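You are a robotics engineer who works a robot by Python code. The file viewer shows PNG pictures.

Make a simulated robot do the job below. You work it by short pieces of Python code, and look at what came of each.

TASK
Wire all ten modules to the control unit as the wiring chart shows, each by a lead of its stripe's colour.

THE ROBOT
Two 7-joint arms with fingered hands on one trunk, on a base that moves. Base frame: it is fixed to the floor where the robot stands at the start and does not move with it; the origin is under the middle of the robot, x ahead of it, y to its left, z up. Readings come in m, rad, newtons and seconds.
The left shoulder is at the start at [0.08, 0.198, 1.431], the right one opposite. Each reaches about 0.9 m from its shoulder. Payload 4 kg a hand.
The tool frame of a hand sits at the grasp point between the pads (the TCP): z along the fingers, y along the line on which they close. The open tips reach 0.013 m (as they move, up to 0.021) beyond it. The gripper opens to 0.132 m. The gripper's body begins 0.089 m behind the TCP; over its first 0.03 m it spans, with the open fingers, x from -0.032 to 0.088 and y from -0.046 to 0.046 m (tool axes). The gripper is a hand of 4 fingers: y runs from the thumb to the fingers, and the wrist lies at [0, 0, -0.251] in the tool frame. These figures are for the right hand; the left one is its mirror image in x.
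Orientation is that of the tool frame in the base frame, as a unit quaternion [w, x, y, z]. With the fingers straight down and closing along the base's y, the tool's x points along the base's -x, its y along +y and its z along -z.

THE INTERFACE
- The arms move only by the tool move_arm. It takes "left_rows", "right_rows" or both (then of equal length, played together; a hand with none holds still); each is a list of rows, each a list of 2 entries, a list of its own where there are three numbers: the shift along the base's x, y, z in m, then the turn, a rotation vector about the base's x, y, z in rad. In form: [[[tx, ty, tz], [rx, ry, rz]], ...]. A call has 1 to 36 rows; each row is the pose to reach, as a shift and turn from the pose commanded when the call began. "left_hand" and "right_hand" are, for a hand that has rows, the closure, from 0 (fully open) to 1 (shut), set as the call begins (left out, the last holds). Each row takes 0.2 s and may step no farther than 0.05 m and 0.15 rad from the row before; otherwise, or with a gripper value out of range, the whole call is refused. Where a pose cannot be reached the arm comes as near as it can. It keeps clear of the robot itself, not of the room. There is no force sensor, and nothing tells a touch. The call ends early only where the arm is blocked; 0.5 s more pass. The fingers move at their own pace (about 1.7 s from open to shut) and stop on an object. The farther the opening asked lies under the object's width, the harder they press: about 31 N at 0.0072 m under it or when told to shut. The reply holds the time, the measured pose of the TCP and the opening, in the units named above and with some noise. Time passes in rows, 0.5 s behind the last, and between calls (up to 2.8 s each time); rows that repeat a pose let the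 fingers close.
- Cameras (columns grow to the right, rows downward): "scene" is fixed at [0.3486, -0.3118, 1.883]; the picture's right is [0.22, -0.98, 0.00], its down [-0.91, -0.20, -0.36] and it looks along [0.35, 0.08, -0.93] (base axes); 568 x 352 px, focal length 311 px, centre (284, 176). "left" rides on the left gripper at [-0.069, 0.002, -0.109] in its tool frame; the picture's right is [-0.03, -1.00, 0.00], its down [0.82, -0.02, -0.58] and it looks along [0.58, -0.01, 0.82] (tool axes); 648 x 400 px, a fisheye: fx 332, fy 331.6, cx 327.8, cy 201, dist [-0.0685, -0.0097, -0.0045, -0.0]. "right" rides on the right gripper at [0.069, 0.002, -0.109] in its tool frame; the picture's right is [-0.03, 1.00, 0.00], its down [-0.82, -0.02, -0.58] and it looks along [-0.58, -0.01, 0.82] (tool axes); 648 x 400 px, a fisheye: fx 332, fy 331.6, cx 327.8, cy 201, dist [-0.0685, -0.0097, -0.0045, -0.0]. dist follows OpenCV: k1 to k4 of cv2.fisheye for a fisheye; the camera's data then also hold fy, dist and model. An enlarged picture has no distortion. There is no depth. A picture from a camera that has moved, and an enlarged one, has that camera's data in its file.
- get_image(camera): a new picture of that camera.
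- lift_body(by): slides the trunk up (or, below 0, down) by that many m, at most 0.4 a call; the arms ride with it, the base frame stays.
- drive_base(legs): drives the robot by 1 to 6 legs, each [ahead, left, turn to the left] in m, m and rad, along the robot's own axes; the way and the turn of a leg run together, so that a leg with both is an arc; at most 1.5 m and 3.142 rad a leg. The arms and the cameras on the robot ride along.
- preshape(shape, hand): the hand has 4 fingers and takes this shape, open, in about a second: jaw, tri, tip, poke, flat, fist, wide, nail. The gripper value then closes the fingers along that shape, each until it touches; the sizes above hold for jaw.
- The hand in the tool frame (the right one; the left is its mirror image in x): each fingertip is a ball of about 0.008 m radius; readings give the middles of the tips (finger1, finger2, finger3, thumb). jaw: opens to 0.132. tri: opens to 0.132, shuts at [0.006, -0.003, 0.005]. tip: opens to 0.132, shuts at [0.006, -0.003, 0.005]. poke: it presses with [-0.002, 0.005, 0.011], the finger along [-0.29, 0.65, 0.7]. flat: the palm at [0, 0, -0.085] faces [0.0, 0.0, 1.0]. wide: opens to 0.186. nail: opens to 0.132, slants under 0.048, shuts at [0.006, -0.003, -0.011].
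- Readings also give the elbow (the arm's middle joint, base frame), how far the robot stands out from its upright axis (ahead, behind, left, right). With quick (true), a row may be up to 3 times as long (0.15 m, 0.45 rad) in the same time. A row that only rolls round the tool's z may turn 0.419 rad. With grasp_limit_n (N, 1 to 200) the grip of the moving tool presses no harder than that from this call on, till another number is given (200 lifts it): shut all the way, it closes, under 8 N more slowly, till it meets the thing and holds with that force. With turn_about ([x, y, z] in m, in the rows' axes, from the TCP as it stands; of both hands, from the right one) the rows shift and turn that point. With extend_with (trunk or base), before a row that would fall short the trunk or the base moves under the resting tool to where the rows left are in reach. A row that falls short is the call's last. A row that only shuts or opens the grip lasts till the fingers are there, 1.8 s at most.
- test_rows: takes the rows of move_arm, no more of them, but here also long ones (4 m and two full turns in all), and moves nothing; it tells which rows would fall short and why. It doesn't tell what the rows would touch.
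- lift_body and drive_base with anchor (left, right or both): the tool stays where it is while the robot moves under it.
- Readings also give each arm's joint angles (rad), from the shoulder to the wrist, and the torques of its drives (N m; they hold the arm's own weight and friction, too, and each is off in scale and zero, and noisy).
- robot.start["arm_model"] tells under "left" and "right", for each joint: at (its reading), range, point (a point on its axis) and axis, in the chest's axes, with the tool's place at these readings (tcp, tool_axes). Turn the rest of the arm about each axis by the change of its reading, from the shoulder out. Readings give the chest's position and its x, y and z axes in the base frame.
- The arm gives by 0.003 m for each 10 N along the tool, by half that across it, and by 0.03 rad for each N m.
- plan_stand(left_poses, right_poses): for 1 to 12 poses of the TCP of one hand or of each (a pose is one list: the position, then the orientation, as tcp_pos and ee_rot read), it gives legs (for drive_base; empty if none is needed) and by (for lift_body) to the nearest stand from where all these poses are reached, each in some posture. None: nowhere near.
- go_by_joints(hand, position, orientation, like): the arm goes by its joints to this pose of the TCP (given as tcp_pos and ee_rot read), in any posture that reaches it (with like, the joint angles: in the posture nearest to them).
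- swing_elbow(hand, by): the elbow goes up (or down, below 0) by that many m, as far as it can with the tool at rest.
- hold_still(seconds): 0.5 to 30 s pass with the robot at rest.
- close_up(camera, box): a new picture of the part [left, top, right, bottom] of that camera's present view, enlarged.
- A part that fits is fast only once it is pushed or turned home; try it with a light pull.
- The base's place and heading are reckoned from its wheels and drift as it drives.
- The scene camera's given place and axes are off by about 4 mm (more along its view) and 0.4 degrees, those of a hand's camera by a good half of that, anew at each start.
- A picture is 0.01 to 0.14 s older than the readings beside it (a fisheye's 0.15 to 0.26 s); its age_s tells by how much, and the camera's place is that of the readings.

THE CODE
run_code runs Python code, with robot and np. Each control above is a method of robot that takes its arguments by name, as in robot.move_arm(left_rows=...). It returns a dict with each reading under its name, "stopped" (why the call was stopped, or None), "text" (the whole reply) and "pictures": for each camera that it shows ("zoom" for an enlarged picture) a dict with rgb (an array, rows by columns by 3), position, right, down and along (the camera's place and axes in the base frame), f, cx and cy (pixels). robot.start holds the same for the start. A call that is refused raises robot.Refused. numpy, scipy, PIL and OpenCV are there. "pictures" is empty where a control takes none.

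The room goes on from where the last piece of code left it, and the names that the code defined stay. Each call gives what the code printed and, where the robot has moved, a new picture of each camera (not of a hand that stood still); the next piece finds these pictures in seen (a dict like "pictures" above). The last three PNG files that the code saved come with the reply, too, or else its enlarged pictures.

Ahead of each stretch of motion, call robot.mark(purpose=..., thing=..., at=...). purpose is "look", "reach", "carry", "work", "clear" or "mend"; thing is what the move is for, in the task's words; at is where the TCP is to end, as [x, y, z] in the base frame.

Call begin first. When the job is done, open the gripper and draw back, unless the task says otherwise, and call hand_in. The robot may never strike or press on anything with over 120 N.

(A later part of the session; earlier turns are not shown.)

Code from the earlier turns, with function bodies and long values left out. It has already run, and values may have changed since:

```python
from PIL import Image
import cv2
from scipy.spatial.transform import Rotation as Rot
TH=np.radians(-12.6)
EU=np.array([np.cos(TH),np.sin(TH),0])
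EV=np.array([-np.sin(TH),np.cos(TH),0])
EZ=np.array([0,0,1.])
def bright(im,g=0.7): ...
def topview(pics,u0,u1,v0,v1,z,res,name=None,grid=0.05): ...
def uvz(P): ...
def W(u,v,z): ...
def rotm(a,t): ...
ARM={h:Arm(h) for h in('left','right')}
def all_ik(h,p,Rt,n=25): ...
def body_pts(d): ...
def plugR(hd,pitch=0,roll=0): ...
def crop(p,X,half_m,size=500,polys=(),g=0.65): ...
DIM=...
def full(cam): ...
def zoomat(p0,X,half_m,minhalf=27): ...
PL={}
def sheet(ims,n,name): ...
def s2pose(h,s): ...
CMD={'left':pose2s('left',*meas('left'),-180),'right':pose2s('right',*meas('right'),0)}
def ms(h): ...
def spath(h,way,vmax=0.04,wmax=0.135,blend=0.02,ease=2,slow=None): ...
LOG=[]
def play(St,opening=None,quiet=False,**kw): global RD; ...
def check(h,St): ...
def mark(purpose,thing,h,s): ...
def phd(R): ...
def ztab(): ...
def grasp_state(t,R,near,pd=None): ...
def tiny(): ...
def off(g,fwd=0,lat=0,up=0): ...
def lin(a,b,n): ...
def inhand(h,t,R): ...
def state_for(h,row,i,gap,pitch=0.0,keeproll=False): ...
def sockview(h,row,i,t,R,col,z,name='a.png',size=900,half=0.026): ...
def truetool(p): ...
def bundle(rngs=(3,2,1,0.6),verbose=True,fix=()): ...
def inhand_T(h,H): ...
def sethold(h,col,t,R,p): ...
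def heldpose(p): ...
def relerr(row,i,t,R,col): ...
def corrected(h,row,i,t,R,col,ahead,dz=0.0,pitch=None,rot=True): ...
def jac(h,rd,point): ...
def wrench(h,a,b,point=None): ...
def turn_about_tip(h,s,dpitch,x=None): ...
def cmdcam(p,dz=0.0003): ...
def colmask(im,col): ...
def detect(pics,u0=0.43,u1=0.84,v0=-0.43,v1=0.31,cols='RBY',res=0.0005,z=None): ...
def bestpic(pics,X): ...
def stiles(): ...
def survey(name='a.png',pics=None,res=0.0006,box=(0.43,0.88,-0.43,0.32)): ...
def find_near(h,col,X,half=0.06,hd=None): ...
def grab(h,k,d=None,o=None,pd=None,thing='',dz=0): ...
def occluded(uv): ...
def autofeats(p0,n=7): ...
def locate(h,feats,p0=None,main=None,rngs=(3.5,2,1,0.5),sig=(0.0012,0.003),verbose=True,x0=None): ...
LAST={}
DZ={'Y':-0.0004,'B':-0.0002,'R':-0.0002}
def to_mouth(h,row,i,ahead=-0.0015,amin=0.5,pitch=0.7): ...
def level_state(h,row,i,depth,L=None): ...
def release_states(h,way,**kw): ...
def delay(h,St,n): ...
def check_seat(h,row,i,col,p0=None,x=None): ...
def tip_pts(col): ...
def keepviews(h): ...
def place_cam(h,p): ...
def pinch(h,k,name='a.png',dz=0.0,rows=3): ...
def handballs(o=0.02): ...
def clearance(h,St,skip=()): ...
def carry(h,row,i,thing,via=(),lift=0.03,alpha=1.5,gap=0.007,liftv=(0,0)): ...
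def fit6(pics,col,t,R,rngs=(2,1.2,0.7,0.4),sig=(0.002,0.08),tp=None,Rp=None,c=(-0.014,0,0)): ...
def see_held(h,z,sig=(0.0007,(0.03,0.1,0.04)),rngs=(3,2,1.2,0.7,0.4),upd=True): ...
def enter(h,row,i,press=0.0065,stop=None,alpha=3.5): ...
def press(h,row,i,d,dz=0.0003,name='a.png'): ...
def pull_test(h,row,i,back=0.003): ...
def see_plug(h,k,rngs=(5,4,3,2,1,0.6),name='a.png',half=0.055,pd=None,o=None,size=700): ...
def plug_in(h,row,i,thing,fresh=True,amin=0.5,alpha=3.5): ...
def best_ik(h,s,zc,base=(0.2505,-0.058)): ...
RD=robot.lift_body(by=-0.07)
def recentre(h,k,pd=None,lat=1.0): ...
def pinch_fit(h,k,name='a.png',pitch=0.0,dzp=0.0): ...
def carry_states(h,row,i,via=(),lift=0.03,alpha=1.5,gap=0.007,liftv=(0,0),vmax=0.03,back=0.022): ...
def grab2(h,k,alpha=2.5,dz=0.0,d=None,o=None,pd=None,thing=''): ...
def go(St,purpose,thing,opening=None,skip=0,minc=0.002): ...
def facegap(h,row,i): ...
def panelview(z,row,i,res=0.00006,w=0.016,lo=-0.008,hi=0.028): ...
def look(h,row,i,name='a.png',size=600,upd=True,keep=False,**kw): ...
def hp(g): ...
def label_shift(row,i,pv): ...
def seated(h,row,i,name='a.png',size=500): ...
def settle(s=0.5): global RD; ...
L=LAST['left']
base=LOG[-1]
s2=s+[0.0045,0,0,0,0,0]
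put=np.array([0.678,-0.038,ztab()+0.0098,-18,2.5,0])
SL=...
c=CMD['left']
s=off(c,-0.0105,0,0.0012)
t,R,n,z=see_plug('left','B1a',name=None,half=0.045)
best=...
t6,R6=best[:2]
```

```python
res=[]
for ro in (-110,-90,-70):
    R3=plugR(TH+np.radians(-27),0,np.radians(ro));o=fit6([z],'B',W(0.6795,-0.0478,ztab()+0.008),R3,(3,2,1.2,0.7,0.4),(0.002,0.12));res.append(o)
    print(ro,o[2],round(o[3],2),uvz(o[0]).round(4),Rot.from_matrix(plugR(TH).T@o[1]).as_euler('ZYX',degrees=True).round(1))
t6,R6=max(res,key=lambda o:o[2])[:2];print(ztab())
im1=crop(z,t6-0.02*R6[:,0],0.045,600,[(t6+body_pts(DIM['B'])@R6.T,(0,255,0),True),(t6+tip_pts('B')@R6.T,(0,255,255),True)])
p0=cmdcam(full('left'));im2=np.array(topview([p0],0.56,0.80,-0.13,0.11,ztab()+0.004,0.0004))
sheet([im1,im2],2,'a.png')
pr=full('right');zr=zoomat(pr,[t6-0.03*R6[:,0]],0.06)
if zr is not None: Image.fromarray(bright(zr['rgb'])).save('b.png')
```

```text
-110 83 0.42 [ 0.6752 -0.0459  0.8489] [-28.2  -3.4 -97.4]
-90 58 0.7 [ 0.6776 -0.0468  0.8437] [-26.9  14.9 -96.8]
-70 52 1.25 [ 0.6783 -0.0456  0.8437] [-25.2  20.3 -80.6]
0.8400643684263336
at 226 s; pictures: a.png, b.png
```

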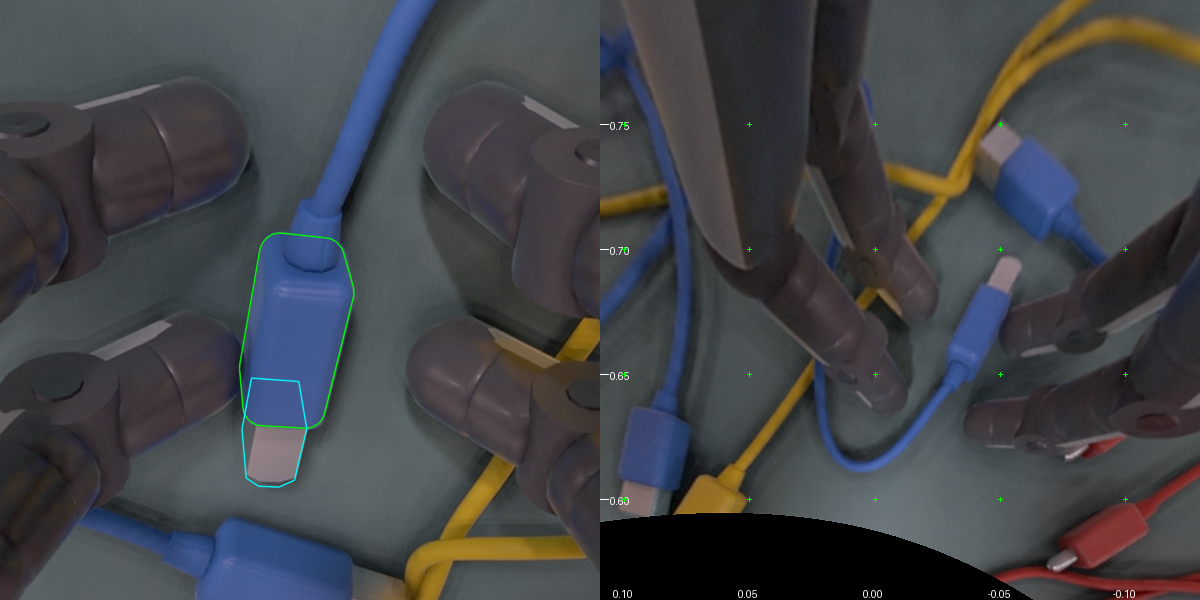

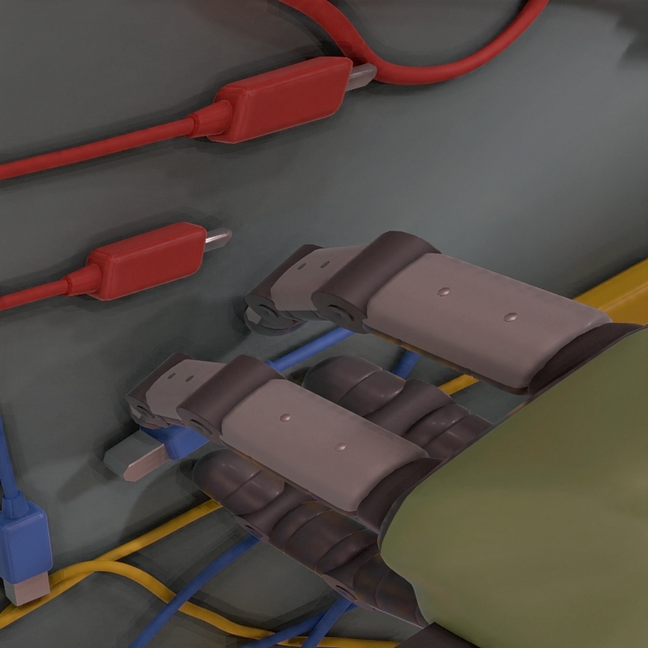

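```python
P6=uvz(t6);hd6=phd(R6);g0=off(np.array([P6[0],P6[1],ztab(),hd6,2.5,0]),-0.02)
def roller(y,zz): return off(g0,0,y/1000-0.0175,zz/1000)
c=CMD['left']
SL=spath('left',[c+[0,0,0.018,0,0,0],roller(0,29),roller(0,22.4)],vmax=0.012,blend=0.004,ease=0,slow=(0.006,0.003));print(len(SL))
mark('mend','blue lead, roll its plug back onto its flat side','left',SL[-1])
play({'left':SL[:3]},quiet=True);play({'left':SL[3:-2]},{'left':0.019},quiet=True);base=LOG[-1]
play({'left':SL[-2:]});settle();print(wrench('left',base,LOG[-1])[0].round(1),RD['left_fingertips'])
def sideview(h,t,R,name='a.png',ros=(0,)):
    p0=cmdcam(full(h));z=cmdcam(zoomat(p0,t-0.02*R[:,0],0.045));res=[]
    for ro in ros:
        o=fit6([z],'B',t,R@Rot.from_rotvec([np.radians(ro),0,0]).as_matrix(),(3,2,1.2,0.7,0.4),(0.003,0.12));res.append(o)
    o=max(res,key=lambda o:o[2]);print(o[2],round(o[3],2),uvz(o[0]).round(4),Rot.from_matrix(plugR(TH).T@o[1]).as_euler('ZYX',degrees=True).round(1))
    Image.fromarray(crop(z,t-0.02*R[:,0],0.04,650,[(o[0]+body_pts(DIM['B'])@o[1].T,(0,255,0),True),(o[0]+tip_pts('B')@o[1].T,(0,255,255),True)])).save(name);return o
o=sideview('left',t6,R6,ros=(-10,0,10))
```

```text
6
left t=228.7 [ 0.6486 -0.0525  0.8636] [-28.2   2.1   0.2] err mm [-0.7 -0.7  1.1] deg [ 0.1 -0.4  0.2] w=18.9 q [-0.56 -0.37  0.76  1.46  2.3   2.28  0.81]
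[-1.2 -0.5 -3.8] [[-0.0174, 0.0182, 0.0056], [0.0186, 0.0176, 0.0048], [0.0172, -0.0168, 0.0057], [-0.019, -0.0179, 0.0046]]
50 0.89 [ 0.6711 -0.0457  0.8481] [-26.4   3.4 -84.4]
at 229 s; pictures: scene, left, a.png
```

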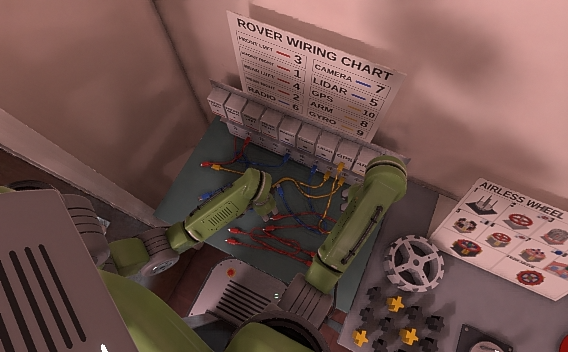

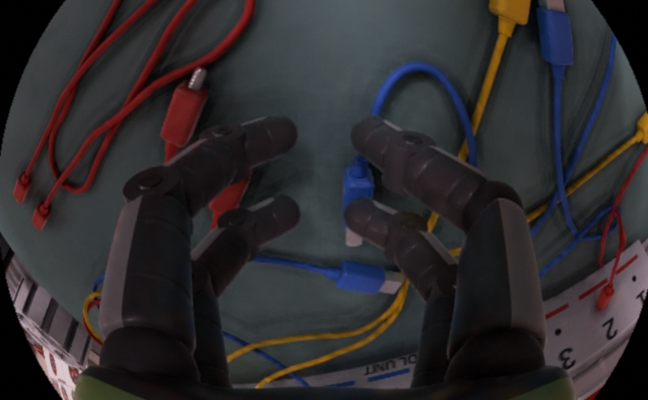

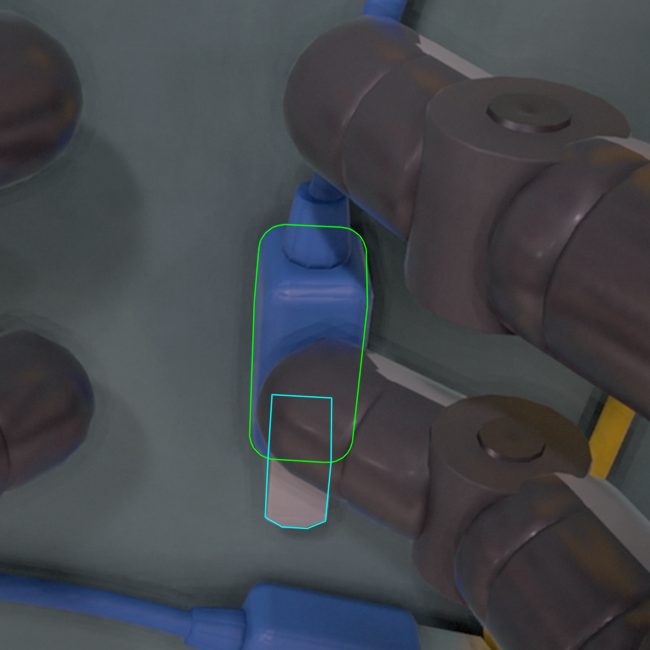

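```python
SL=[roller(*p) for p in [(2.5,22.9),(5.5,23.2),(8.5,23.3),(11.5,23.1),(14.5,22.5),(17.5,21.6)]]
play({'left':SL});settle();print(wrench('left',base,LOG[-1])[0].round(1),RD['left_fingertips'])
o2=sideview('left',o[0]+0.008*plugR(TH+np.radians(hd6))[:,1],o[1],ros=(-20,-40,-60,-80))
```

```text
left t=230.8 [ 0.6563 -0.0371  0.8609] [-28.5   2.3   0.1] err mm [-1.2 -0.6 -0.7] deg [-0.3 -0.2  0.1] w=19.0 q [-0.51 -0.37  0.76  1.46  2.32  2.27  0.76]
[-0.9  0.9  1.2] [[-0.0174, 0.0182, 0.0056], [0.0186, 0.0176, 0.0048], [0.0181, -0.0178, 0.0046], [-0.019, -0.0179, 0.0046]]
0 9.0 [ 0.6749 -0.0387  0.8481] [ -26.4    3.4 -104.4]
at 231 s; pictures: scene, left, a.png
```

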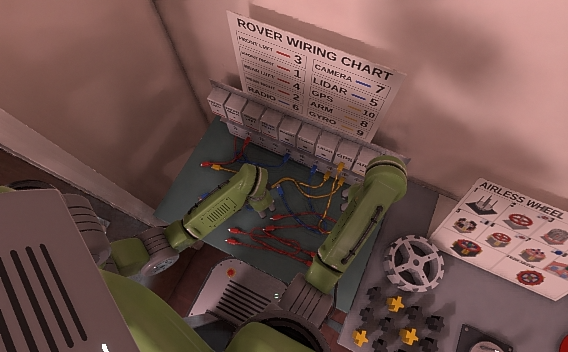

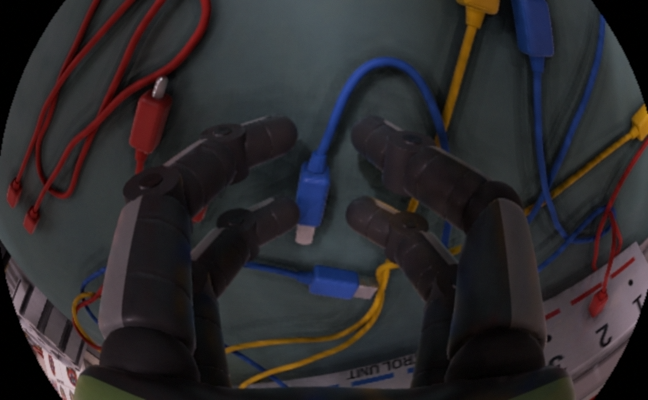

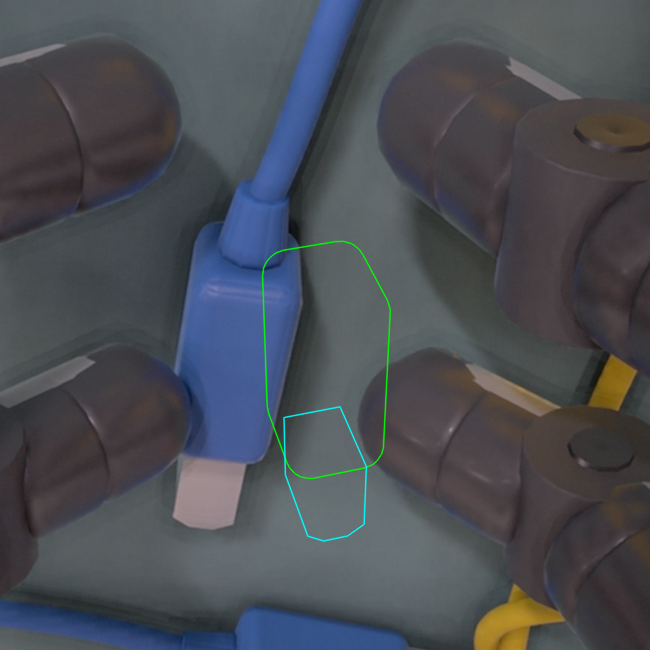

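```python
tt=W(*off(g0,0.02,-0.007)[:2],ztab()+0.008)
o=sideview('left',tt,plugR(TH+np.radians(-33),0,np.radians(-90)),ros=(-10,0,10))
pl=full('left');ims=[]
for k in ('B3b','B2b'):
    zz=zoomat(pl,PL[k][0],0.025)
    if zz is not None: ims.append(cv2.resize(bright(zz['rgb']),(500,500)))
pr=full('right');zz=zoomat(pr,o[0],0.02)
if zz is not None: ims.append(cv2.resize(bright(zz['rgb']),(500,500)))
sheet(ims,len(ims),'b.png')
```

```text
60 0.8 [ 0.6676 -0.0503  0.8451] [-35.3  13.4 -84.9]
at 231 s; pictures: a.png, b.png
```

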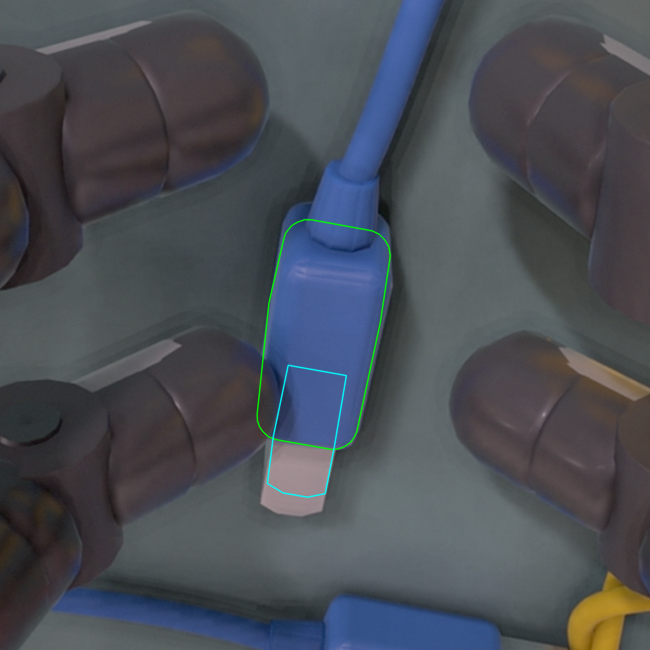

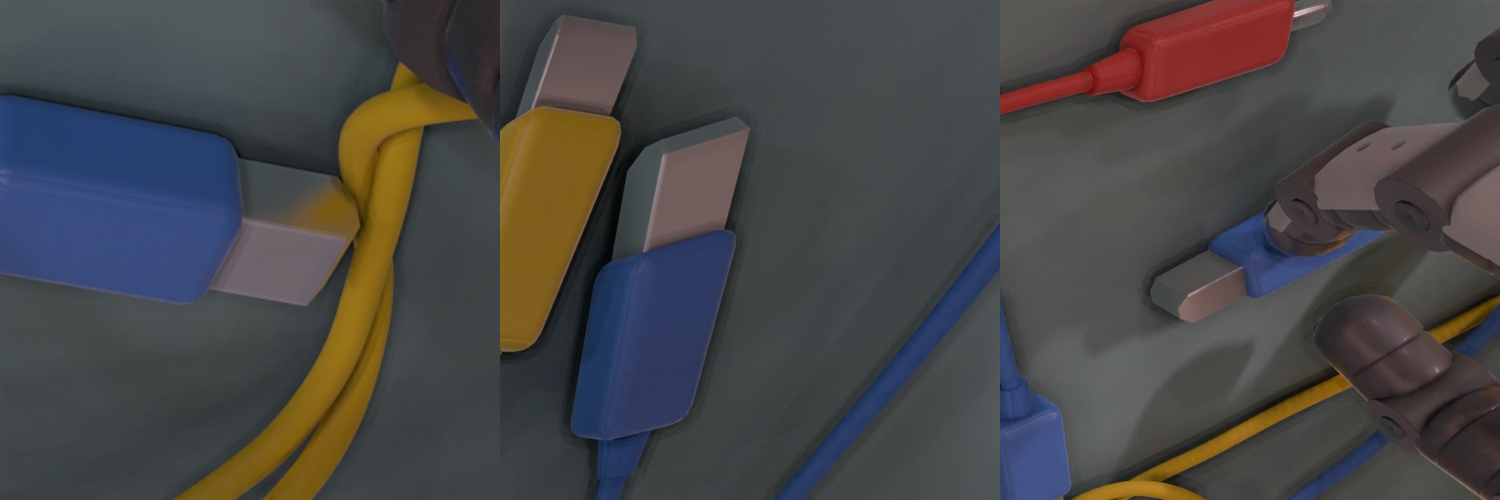

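```python
p0=cmdcam(full('left'));z=cmdcam(zoomat(p0,tt-0.02*o[1][:,0],0.045));res=[]
for dx in (-0.003,0,0.003):
    R3=plugR(TH+np.radians(-35),0,np.radians(-90));oo=fit6([z],'B',W(0.6676,-0.0503,ztab()+0.0085)+dx*R3[:,0],R3,(3,2,1.2,0.7,0.4),((0.004,0.004,0.0008),(0.08,0.2,0.02)));res.append(oo)
    print(oo[2],round(oo[3],2),uvz(oo[0]).round(4),Rot.from_matrix(plugR(TH).T@oo[1]).as_euler('ZYX',degrees=True).round(1))
o=max(res,key=lambda o:o[2]);t6,R6=o[:2]
Image.fromarray(crop(z,t6-0.02*R6[:,0],0.045,650,[(t6+body_pts(DIM['B'])@R6.T,(0,255,0),True),(t6+tip_pts('B')@R6.T,(0,255,255),True)])).save('a.png')
print('hand in plug frame',((W(*CMD['left'][:3])-t6)@plugR(TH+np.radians(phd(R6)))*1000).round(1))
```

```text
71 0.49 [ 0.6659 -0.0499  0.8488] [-36.9   0.2 -88.7]
70 0.47 [ 0.6659 -0.05    0.8488] [-36.9   0.2 -88.8]
70 0.47 [ 0.6659 -0.05    0.8487] [-36.9   0.2 -88.7]
hand in plug frame [-14.8   5.8  12.8]
at 231 s; pictures: a.png
```

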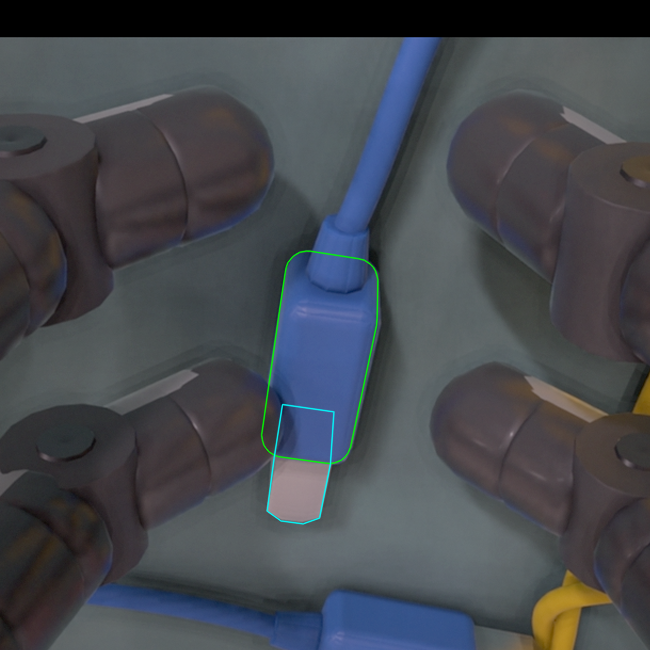

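```python
P6=uvz(t6);g0=off(np.array([P6[0],P6[1],ztab(),phd(R6),-3,0]),-0.017)
SL=[roller(*p) for p in [(20,17),(17,13.2),(14.5,13),(12,14.3),(9.4,15.8),(7,16.8),(4.5,17.7),(2,18.5),(-0.5,19.1),(-2.5,19.5)]]
SL[0][3]=-33;SL[0][4]=0
mark('mend','blue lead, tip its plug onto its flat side','left',SL[-1])
base=LOG[-1];play({'left':SL});settle();print(wrench('left',base,LOG[-1])[0].round(1))
p0=cmdcam(full('left'));z=cmdcam(zoomat(p0,t6-0.02*R6[:,0]-0.01*plugR(TH+np.radians(phd(R6)))[:,1],0.045));Image.fromarray(bright(z['rgb'])).save('a.png')
```

```text
left t=233.6 [ 0.6397 -0.056   0.8602] [-37.1  -3.2  -0.1] err mm [-0.5 -0.3  0.6] deg [-0.2 -0.2 -0.1] w=18.5 q [-0.57 -0.34  0.81  1.35  2.23  2.4   0.59]
[-0.1 -0.2  1.1]
at 234 s; pictures: scene, left, a.png
```

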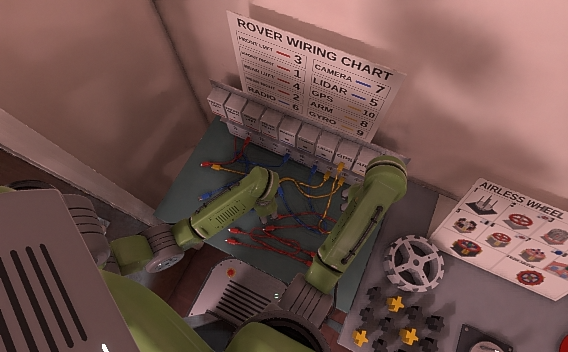

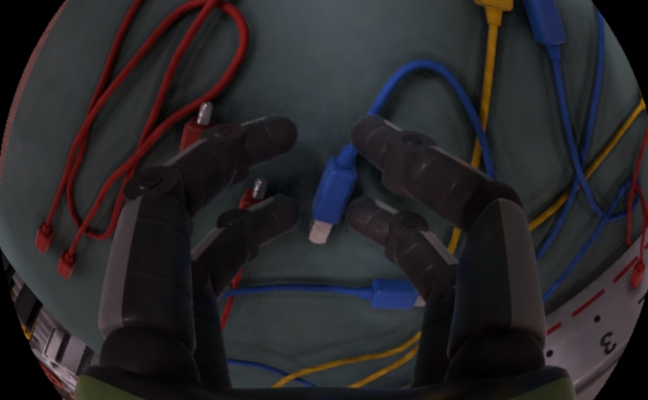

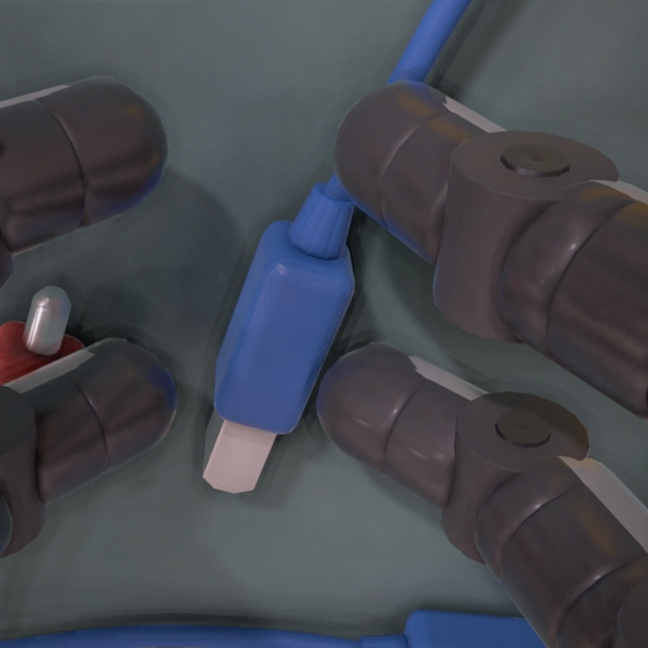

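```python
p0=cmdcam(full('left'));c=CMD['left'];tt=W(*off(c,0.012,0.002)[:2],ztab()+0.0085);z=cmdcam(zoomat(p0,tt-0.02*plugR(TH+np.radians(-52))[:,0],0.045));res=[]
for dx in (-0.004,0,0.004):
  for dy in (-0.003,0,0.003):
    R3=plugR(TH+np.radians(-52),0,np.radians(-90));res.append(fit6([z],'B',tt+R3[:,0]*dx+R3[:,2]*dy,R3,(3,2,1.2,0.7,0.4),((0.004,0.004,0.0008),(0.08,0.2,0.02))))
o=max(res,key=lambda o:o[2]);t6,R6=o[:2];print(o[2],round(o[3],2),uvz(t6).round(4),Rot.from_matrix(plugR(TH).T@R6).as_euler('ZYX',degrees=True).round(1))
Image.fromarray(crop(z,t6-0.02*R6[:,0],0.045,650,[(t6+body_pts(DIM['B'])@R6.T,(0,255,0),True),(t6+tip_pts('B')@R6.T,(0,255,255),True)])).save('a.png')
def chain(h,q,zc=1.3645,base=(0.2505,-0.058)):
    s=ARM[h];R=np.eye(3);o=np.zeros(3);out=[]
    for j in range(7):
        out.append(R@s.pt[j]+o);Rj=rotm(s.ax[j],q[j]-s.at[j]);o=R@(s.pt[j]-Rj@s.pt[j])+o;R=R@Rj
    return np.array(out)+[base[0]+0.004,base[1],zc]
print(chain('left',RD['left_joint angles']).round(3),uvz(np.array(RD['left_elbow'])))
for hd,u in ((6,0.80),(12,0.824)):
    s=np.array([u,-0.024,0.990,hd,0,-90.]);p,R=s2pose('left',s);B=np.array([EU,EV,EZ])
    sol=[x for x in all_ik('left',B@p-np.array([0.2545,-0.058,1.3645]),B@R,21) if x[1][5]>0]
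    for m,q in sol[::2]: print(hd,round(m,2),q.round(2),chain('left',q)[3:6].round(2).tolist())
    print(clearance('left',s))
s=np.array([0.80,-0.024,0.990,6,0,-90.])
St=spath('left',[c+[0,0,0.04,0,0,0],[0.70,-0.03,0.96,-15,2,-45],s+[-0.03,0,0,0,0,0],s,[0.826,-0.024,0.99,12,0,-90]],vmax=0.03);print(len(St),check('left',St))
```

```text
88 0.35 [ 0.6475 -0.061   0.8484] [-53.7  -0.1 -89.7]
[[ 0.332  0.141  1.465]
 [ 0.333  0.141  1.365]
 [ 0.286  0.171  1.206]
 [ 0.377  0.112  1.073]
 [ 0.464  0.056  1.063]
 [ 0.633 -0.053  1.114]
 [ 0.63  -0.051  1.044]] [0.3813 0.1108 1.0747]
6 0.11 [ 0.21  0.46 -0.35  1.37 -2.27  2.06  0.79] [[0.46, 0.17, 1.05], [0.55, 0.19, 1.01], [0.76, 0.23, 0.99]]
6 0.32 [ 0.21  0.36 -0.14  1.27 -2.27  2.06  0.79] [[0.46, 0.17, 1.05], [0.55, 0.19, 1.01], [0.76, 0.23, 0.99]]
6 0.53 [ 0.21  0.26  0.07  1.14 -2.28  2.06  0.78] [[0.46, 0.17, 1.06], [0.55, 0.19, 1.01], [0.76, 0.23, 0.99]]
6 0.58 [ 0.21  0.17  0.29  0.99 -2.28  2.06  0.75] [[0.46, 0.17, 1.06], [0.55, 0.19, 1.02], [0.76, 0.23, 0.99]]
6 0.58 [ 0.21  0.09  0.5   0.82 -2.28  2.06  0.71] [[0.47, 0.17, 1.08], [0.56, 0.19, 1.03], [0.76, 0.23, 0.99]]
6 0.57 [ 0.21  0.02  0.71  0.6  -2.29  2.06  0.64] [[0.47, 0.17, 1.1], [0.56, 0.19, 1.04], [0.76, 0.23, 0.99]]
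6 0.29 [ 0.21 -0.    0.92  0.32 -2.29  2.05  0.55] [[0.48, 0.17, 1.12], [0.56, 0.19, 1.06], [0.76, 0.23, 0.99]]
(0.0339, 'rack', 0, 0)
12 0.11 [ 0.19  0.45 -0.35  1.38 -2.18  1.89  0.89] [[0.46, 0.16, 1.05], [0.55, 0.18, 1.01], [0.75, 0.22, 0.99]]
12 0.32 [ 0.19  0.35 -0.14  1.28 -2.18  1.89  0.89] [[0.46, 0.16, 1.05], [0.55, 0.18, 1.01], [0.75, 0.22, 0.99]]
12 0.53 [ 0.19  0.24  0.07  1.16 -2.18  1.89  0.87] [[0.46, 0.17, 1.05], [0.55, 0.18, 1.01], [0.75, 0.22, 0.99]]
12 0.69 [ 0.19  0.15  0.29  1.01 -2.18  1.89  0.85] [[0.46, 0.17, 1.06], [0.55, 0.18, 1.01], [0.75, 0.22, 0.99]]
12 0.69 [ 0.19  0.07  0.5   0.84 -2.17  1.89  0.8 ] [[0.46, 0.17, 1.08], [0.55, 0.18, 1.02], [0.75, 0.22, 0.99]]
12 0.59 [ 0.19  0.01  0.71  0.63 -2.17  1.89  0.74] [[0.47, 0.17, 1.09], [0.55, 0.18, 1.04], [0.75, 0.22, 0.99]]
12 0.32 [ 0.19 -0.02  0.92  0.35 -2.17  1.89  0.65] [[0.48, 0.17, 1.12], [0.56, 0.19, 1.06], [0.75, 0.22, 0.99]]
(0.0099, 'rack', 0, 0)
18 left hand would fall short: row 10, 11, 12, 13, 14, 15, 16, 17, 18 (row 10: joint 5 at its end (1 is at the shoulder); short by 0.01 m and 0.105 rad; another posture of the arm reaches the last pose; with extend_with the robot looks for a place from which the rows are in reach)
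left fingertips at the last pose, as now bent (base frame): [[0.764, -0.203, 1.008], [0.8, -0.204, 1.007], [0.8, -0.204, 0.972], [0.763, -0.203, 0.972]]
at 234 s; pictures: scene, a.png
```

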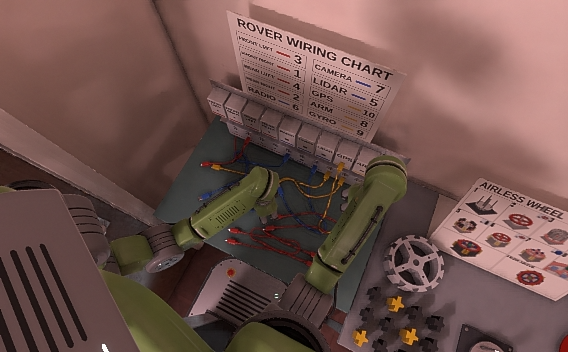

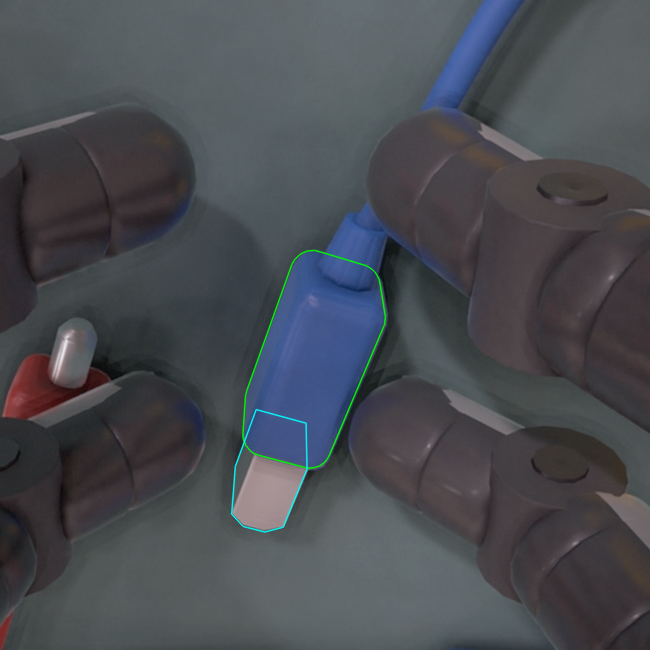

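```python
P6=uvz(t6);g0=off(np.array([P6[0],P6[1],ztab(),phd(R6),0,0]),-0.018)
def roller(y,zz): return off(g0,0,y/1000-0.012,zz/1000)
c=CMD['left']
mark('mend','blue lead, roll its plug back onto its flat side','left',roller(25,18))
play({'left':[c+[0,0,0.008,0,0,0]]},quiet=True)
play({'left':lin(CMD['left'],roller(-5.0,28),3)},{'left':0.008},quiet=True);base=LOG[-1]
play({'left':[roller(-5.0,25),roller(-5.0,22.5),roller(-3,23.4),roller(-1,24.1),roller(1.4,24.6),roller(3.7,24.9)]});settle();print(wrench('left',base,LOG[-1])[0].round(1),RD['left_fingertips'])
def rollview(name='a.png',ths=(0,20,40,60,90)):
    p0=cmdcam(full('left'));R0=plugR(TH+np.radians(g0[3]));z=cmdcam(zoomat(p0,t6-0.016*R0[:,0]+0.006*R0[:,1],0.04));res=[]
    for th in ths:
      for dy in (-0.005,0,0.005):
        R3=plugR(TH+np.radians(g0[3]),0,np.radians(90-th));res.append(fit6([z],'B',t6+R0[:,1]*(0.0132*th/90+dy),R3,(3,2,1.2,0.7,0.4),((0.003,0.003,0.0015),(0.2,0.1,0.1))))
    o=max(res,key=lambda o:o[2]);print(o[2],round(o[3],2),((o[0]-t6)@R0*1000).round(1),Rot.from_matrix(R0.T@o[1]).as_euler('ZYX',degrees=True).round(1))
    Image.fromarray(crop(z,t6-0.016*R0[:,0]+0.006*R0[:,1],0.035,650,[(o[0]+body_pts(DIM['B'])@o[1].T,(0,255,0),True),(o[0]+tip_pts('B')@o[1].T,(0,255,255),True)])).save(name);return o
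o=rollview()
```

```text
left t=237.4 [ 0.6287 -0.0517  0.8653] [-53.7  -0.1  -0.2] err mm [-1.5 -0.3  0.3] deg [-0.  -0.1 -0.2] w=7.4 q [-0.56 -0.43  0.85  1.42  2.29  2.33  0.34]
[-0.3  0.3  0.7] [[-0.0185, 0.0119, 0.0051], [0.0184, 0.0121, 0.0055], [0.018, -0.0114, 0.0049], [-0.0187, -0.0121, 0.0051]]
21 0.22 [-2.8 14.6 -0.2] [ 6.7 -0.6 51.8]
at 238 s; pictures: scene, left, a.png
```

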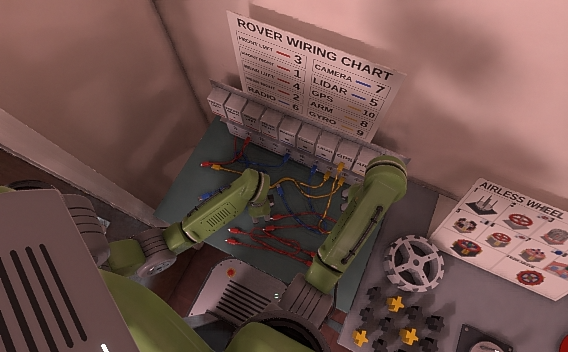

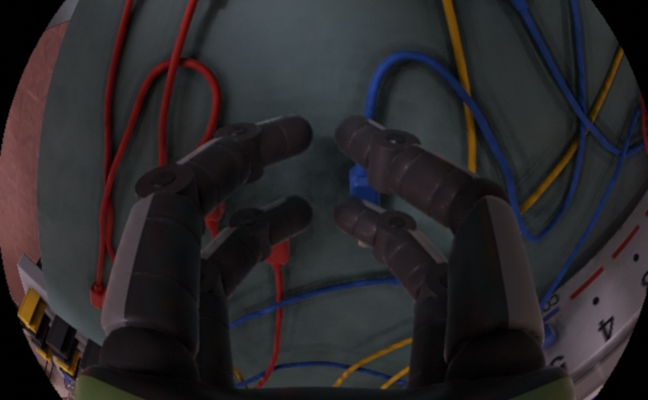

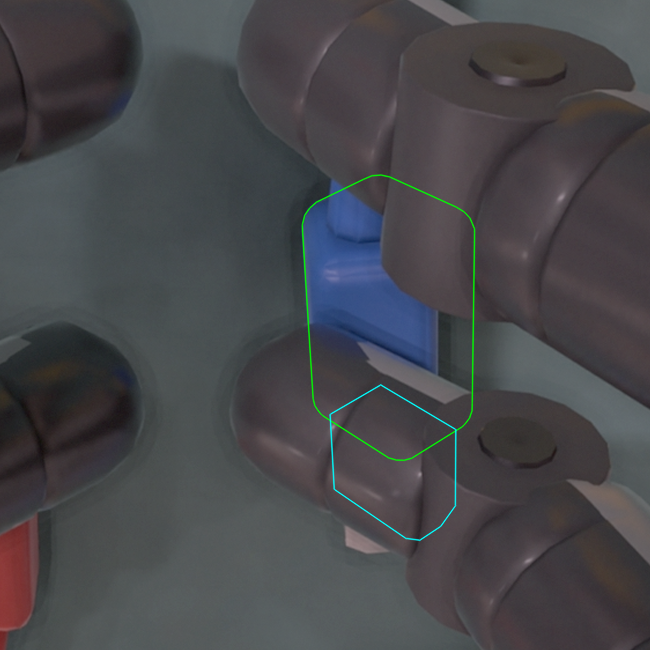

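```python
g=grasp_state(*PL['B2b'],-180);c=CMD['left'];pre=off(g,0,0,0.04)
SL=spath('left',[c+[0,0,0.03,0,0,0],(c+pre)/2+[0.01,0,0.04,0,0,0],pre],vmax=0.03,blend=0.01);print(g,len(SL))
if go({'left':SL},'reach','blue lead (its end for LIDAR)',{'left':0.0235}):
    see_plug('left','Y2a',name=None);see_plug('left','B2b',name='a.png')
    print((PL['Y2a'][0]-PL['B2b'][0])@PL['B2b'][1])
    C=survey('b.png',res=0.0006,box=(0.45,0.88,-0.43,0.32))
```

```text
[   0.6159    0.0964    0.8501 -184.7978    2.5       0.    ] 20
left t=242.3 [0.6154 0.0968 0.8889] [-184.9    2.1   -0. ] err mm [-0.5  0.5 -1.2] deg [-0.1 -0.4 -0. ] w=23.0 q [-0.15 -0.8   1.4   1.13  2.38  2.19 -2.28]
Y2a left [0.5797 0.0785] hd 144.2 moved [-1.4  5.5] n 54 res 0.07 | free dz 0.7 ypr [ 0.8  1.1 -1.4] 54
B2b left [0.6033 0.0924] hd 163.9 moved [ 7.3 -5.7] n 71 res 0.09 | free dz 0.7 ypr [0.5 3.3 0.1] 79
[0.0188 0.0198 0.    ]
0 R [0.8471 0.1366] 4 n 27 area 229
1 R [ 0.6209 -0.0799] 124 n 66 area 432
2 R [ 0.5775 -0.0757] 123 n 50 area 428
3 R [ 0.57   -0.2639] -84 n 30 area 220
4 R [ 0.5388 -0.2639] -86 n 31 area 242
5 R [0.5223 0.0299] 106 n 54 area 434
6 R [0.4879 0.0215] 105 n 49 area 429
7 B [ 0.8509 -0.0244] -2 n 34 area 232
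8 B [ 0.85   -0.1342] 2 n 44 area 214
9 B [ 0.7273 -0.0513] 47 n 76 area 494
10 B [ 0.6562 -0.0521] -46 n 48 area 450
11 B [0.5781 0.1736] 142 n 84 area 538
12 Y [ 0.8473 -0.188 ] -4 n 29 area 226
13 Y [ 0.8476 -0.2422] -8 n 25 area 218
14 Y [0.5811 0.0731] 146 n 71 area 501
at 242 s; pictures: scene, left, a.png, b.png
```

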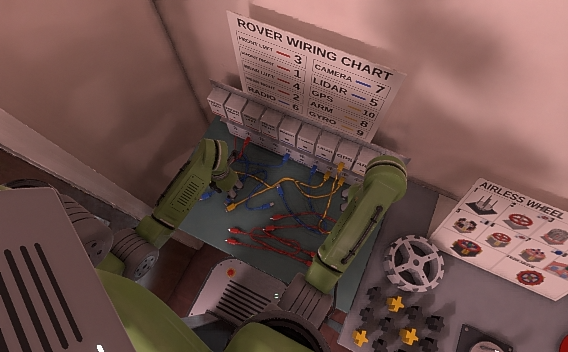

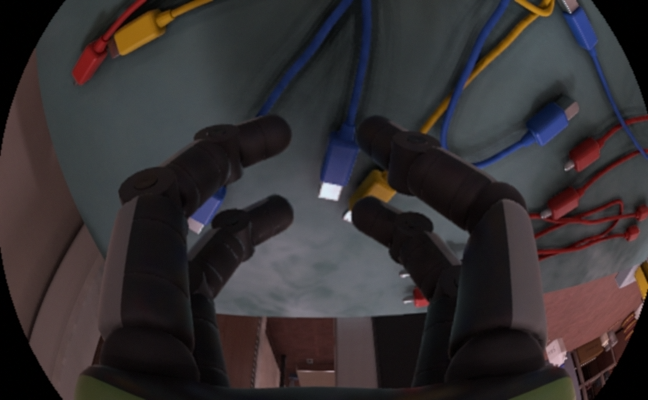

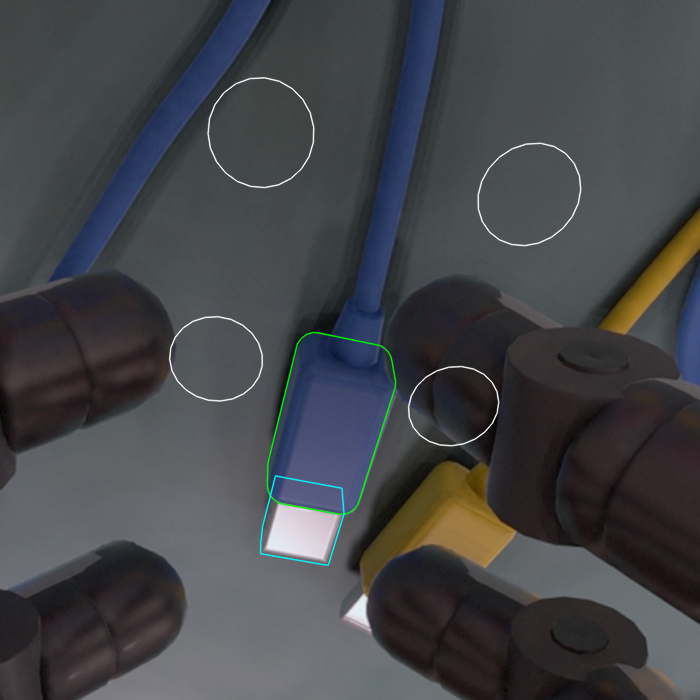

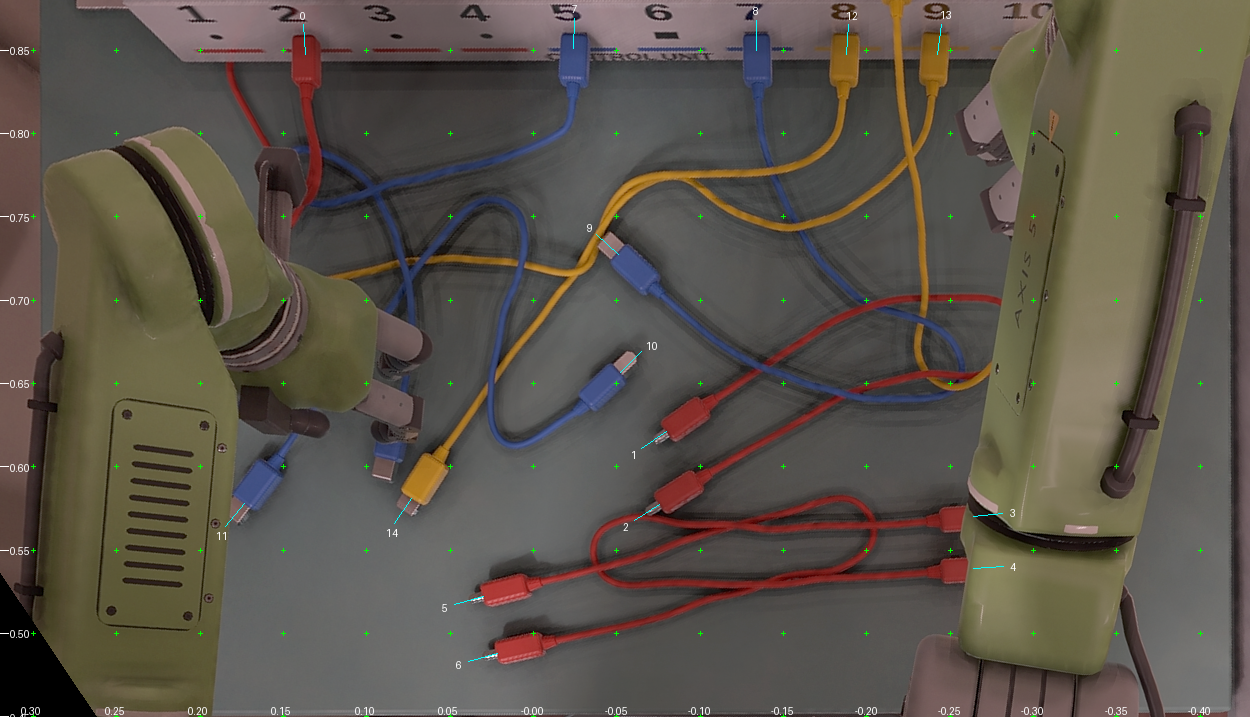

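```python
tB=C[10]['t'];ims=[]
for cam in ('left','right','scene'):
    zz=zoomat(full(cam),tB-0.012*C[10]['R'][:,0],0.03)
    if zz is not None: ims.append(cv2.resize(bright(zz['rgb']),None,fx=500/zz['rgb'].shape[0],fy=500/zz['rgb'].shape[0]))
    res=[]
    for ro in (0,45,90,135):
        o=fit6([zz],'B',tB+0.001*EZ,plugR(TH+np.radians(-46),0,np.radians(ro)),(3,2,1.2,0.7,0.4),((0.003,0.003,0.002),(0.2,0.1,0.1)));print(cam,ro,o[2],round(o[3],2),uvz(o[0]).round(4),Rot.from_matrix(plugR(TH).T@o[1]).as_euler('ZYX',degrees=True).round(1))
Image.fromarray(np.hstack([im[:500] for im in ims])).save('a.png')
```

```text
left 0 51 0.12 [ 0.6511 -0.0519  0.8482] [-48.2  -1.5   6.1]
left 45 0 9.0 [ 0.6534 -0.0497  0.8474] [-48.1  -2.1  43. ]
left 90 57 0.12 [ 0.6502 -0.0505  0.8484] [-48.4  -1.2  89.8]
left 135 70 0.17 [ 0.6496 -0.05    0.8484] [-48.1  -1.8 117.3]
right 0 69 0.08 [ 0.6564 -0.053   0.847 ] [-47.2  -0.5  20.1]
right 45 59 0.16 [ 0.6574 -0.0535  0.8466] [-45.6   2.4  46.3]
right 90 78 0.1 [ 0.6565 -0.0532  0.8472] [-47.   -0.2  90.6]
right 135 59 0.16 [ 0.6559 -0.0523  0.8469] [-45.    3.1 155.8]
scene 0 86 1.42 [ 0.6565 -0.0519  0.8482] [-46.8  -2.6  11. ]
scene 45 91 0.25 [ 0.6565 -0.0518  0.8476] [-46.6  -1.1  89. ]
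scene 90 91 0.2 [ 0.6565 -0.0519  0.8478] [-46.7  -1.3  90.2]
scene 135 91 0.18 [ 0.6565 -0.0519  0.8481] [-47.   -2.3 122.1]
at 242 s; pictures: a.png
```

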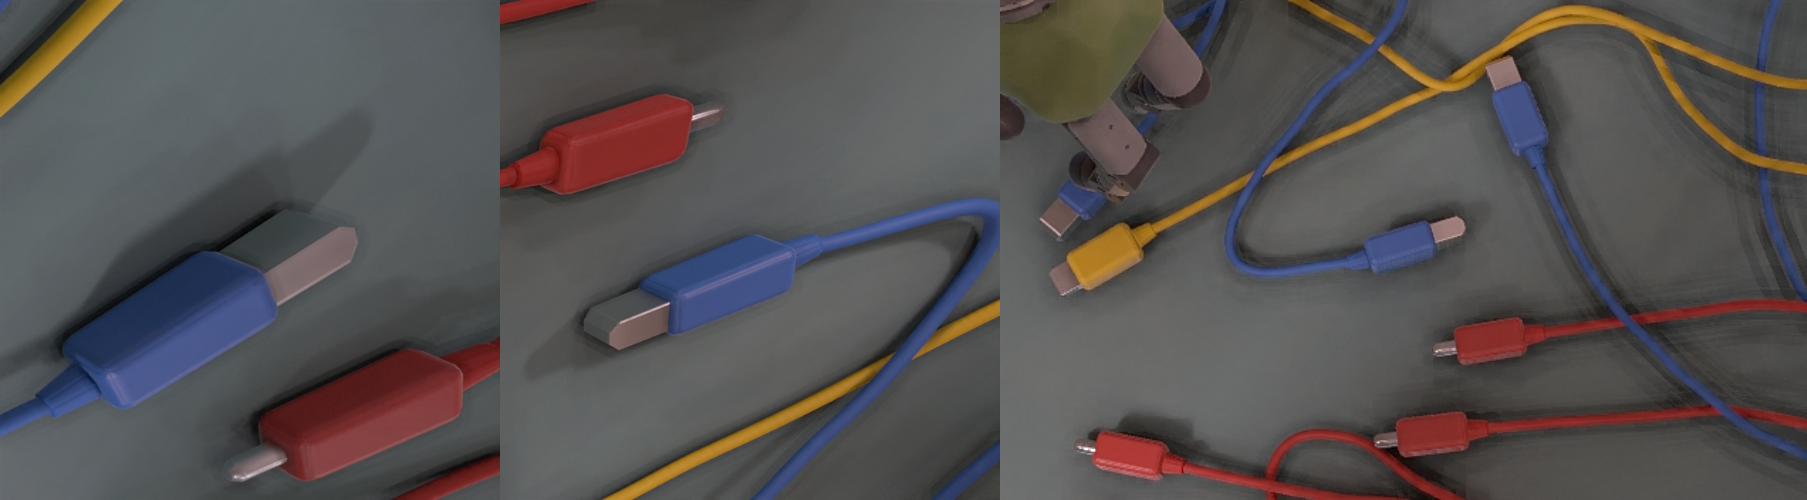

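```python
tB=W(0.6565,-0.0522,ztab()+0.008);hB=-47.0
g1=off(np.array([0.6565,-0.0522,ztab()+0.009,hB,0,0]),0.0065);g1[3]=hB+180;g1[4]=-5;print(g1)
print('chest',uvz(np.array(RD['chest position'])))
def iks(h,s,zc=1.3645):
    p,R=s2pose(h,s);B=np.array([EU,EV,EZ]);sol=[x for x in all_ik(h,B@p-np.array([0.2545,-0.058,zc]),B@R,21)];return sol
q0=np.array(RD['right_joint angles']);print(q0)
for u,v,zz,hd in [(0.70,-0.05,0.96,110),(0.72,-0.07,0.96,100),(0.72,-0.05,0.98,120),(0.70,-0.06,0.97,133),(0.73,-0.08,0.97,90)]:
    s=np.array([u,v,zz,hd,0,-90.])
    St=spath('right',[g1+[0,0,0.08,0,0,0],g1,g1+[0,0,0.05,0,0,0],s],vmax=0.03)
    print((u,v,zz,hd),check('right',St).split('\n')[0][:200])
    sol=[x for x in iks('right',s) if x[1][5]>0]
    if sol: m,q=max(sol,key=lambda x:x[0]);print('   ',round(m,2),q.round(2),chain('right',q)[2:6].round(2).tolist())
tiny()
```

```text
[  0.6609  -0.057    0.8491 133.      -5.       0.    ]
chest [ 0.256  -0.0559  1.3712]
[ 0.157 -0.497  1.573  1.042  1.861  2.88  -0.204]
(0.7, -0.05, 0.96, 110) every row is in reach
    0.57 [-0.65 -0.59  0.18  1.77  0.89  0.41  2.07] [[0.26, -0.31, 1.22], [0.23, -0.33, 1.06], [0.3, -0.28, 1.0], [0.47, -0.15, 0.96]]
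(0.72, -0.07, 0.96, 100) every row is in reach
    0.62 [-0.73 -0.53  0.18  1.74  1.12  0.67  1.73] [[0.27, -0.31, 1.22], [0.25, -0.33, 1.05], [0.32, -0.27, 1.0], [0.47, -0.13, 0.96]]
(0.72, -0.05, 0.98, 120) right hand would fall short: row 26, 27, 28, 29, 30, 31, 32 (row 26: joint 5 at its end (1 is at the shoulder); short by 0.009 m and 0.157 rad; another posture of the arm reaches the last pose; with e
    0.6 [-0.34 -0.55  0.18  1.82 -1.08  0.25 -2.2 ] [[0.25, -0.28, 1.22], [0.23, -0.29, 1.05], [0.31, -0.26, 1.0], [0.51, -0.19, 0.98]]
(0.7, -0.06, 0.97, 133) right hand would fall short: row 25, 26, 27, 28, 29, 30, 31, 32 (row 25: joint 5 at its end (1 is at the shoulder); short by 0.004 m and 0.105 rad; another posture of the arm reaches the last pose; wi
    0.63 [-0.03 -0.52  0.18  1.77 -1.63  0.85 -2.  ] [[0.25, -0.26, 1.22], [0.23, -0.26, 1.05], [0.32, -0.26, 1.0], [0.52, -0.25, 0.97]]
(0.73, -0.08, 0.97, 90) every row is in reach
    0.63 [-0.84 -0.52  0.29  1.67  1.19  0.99  1.49] [[0.28, -0.32, 1.22], [0.28, -0.32, 1.05], [0.34, -0.25, 1.0], [0.47, -0.1, 0.97]]
at 242 s; pictures: scene
```

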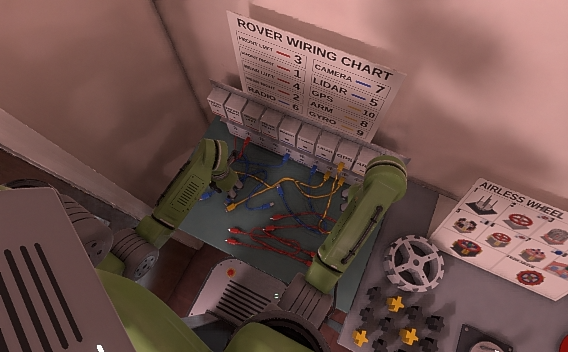

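```python
pre=g1+[0,0,0.04,0,0,0]
SR=spath('right',[[0.70,-0.20,1.02,65,1,0],[0.668,-0.08,0.95,120,-3,0],pre],vmax=0.035,blend=0.02)
SL=spath('left',[[0.65,0.12,0.95,-150,2.5,0],[0.70,0.16,0.99,-85,2.5,0]],vmax=0.03,blend=0.02)
print(len(SR),len(SL))
if go({'right':SR,'left':SL},'mend','blue lead, take its plug by the tip to turn it',{'right':0.016}):
    settle()
    p0=cmdcam(full('right'));z=cmdcam(zoomat(p0,tB-0.005*plugR(TH+np.radians(hB))[:,0],0.05));res=[]
    for dx in (-0.004,0,0.004):
      for dy in (-0.003,0,0.003):
        R3=plugR(TH+np.radians(hB),0,np.radians(90));res.append(fit6([z],'B',tB+R3[:,0]*dx+R3[:,2]*dy,R3,(3,2,1.2,0.7,0.4),((0.004,0.004,0.0008),(0.08,0.2,0.02))))
    o=max(res,key=lambda o:o[2]);t6,R6=o[:2];print(o[2],round(o[3],2),uvz(t6).round(4),Rot.from_matrix(plugR(TH).T@R6).as_euler('ZYX',degrees=True).round(1))
    Rf=plugR(TH+np.radians(phd(R6)));a=np.linspace(0,2*np.pi,24);polys=[(t6+body_pts(DIM['B'])@R6.T,(0,255,0),True),(t6+tip_pts('B')@R6.T,(0,255,255),True)]
    for xx in (0.0065,0.0425):
        for s_ in (1,-1): polys.append((t6+np.c_[xx+0.0075*np.cos(a),s_*0.016+0.0075*np.sin(a),a*0-0.003]@Rf.T,(255,255,255),False))
    Image.fromarray(crop(z,t6+0.01*Rf[:,0],0.055,700,polys)).save('a.png')
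```

```text
17 15
right t=246.8 [ 0.6619 -0.0577  0.8877] [133.6  -4.9   0. ] err mm [ 1.  -0.8 -1.4] deg [0.6 0.1 0. ] w=15.1 q [-0.55 -0.42  1.18  1.03  2.27  2.22 -1.02]
left t=246.8 [0.6992 0.1597 0.9895] [-85.3   2.4   0.2] err mm [-0.8 -0.3 -0.5] deg [-0.3 -0.1  0.2] w=23.0 q [ 0.13 -0.53  1.45  1.09  2.04  2.7  -1.17]
72 0.81 [ 0.6555 -0.0502  0.8476] [-46.9   0.2  89.9]
at 247 s; pictures: scene, right, left, a.png
```

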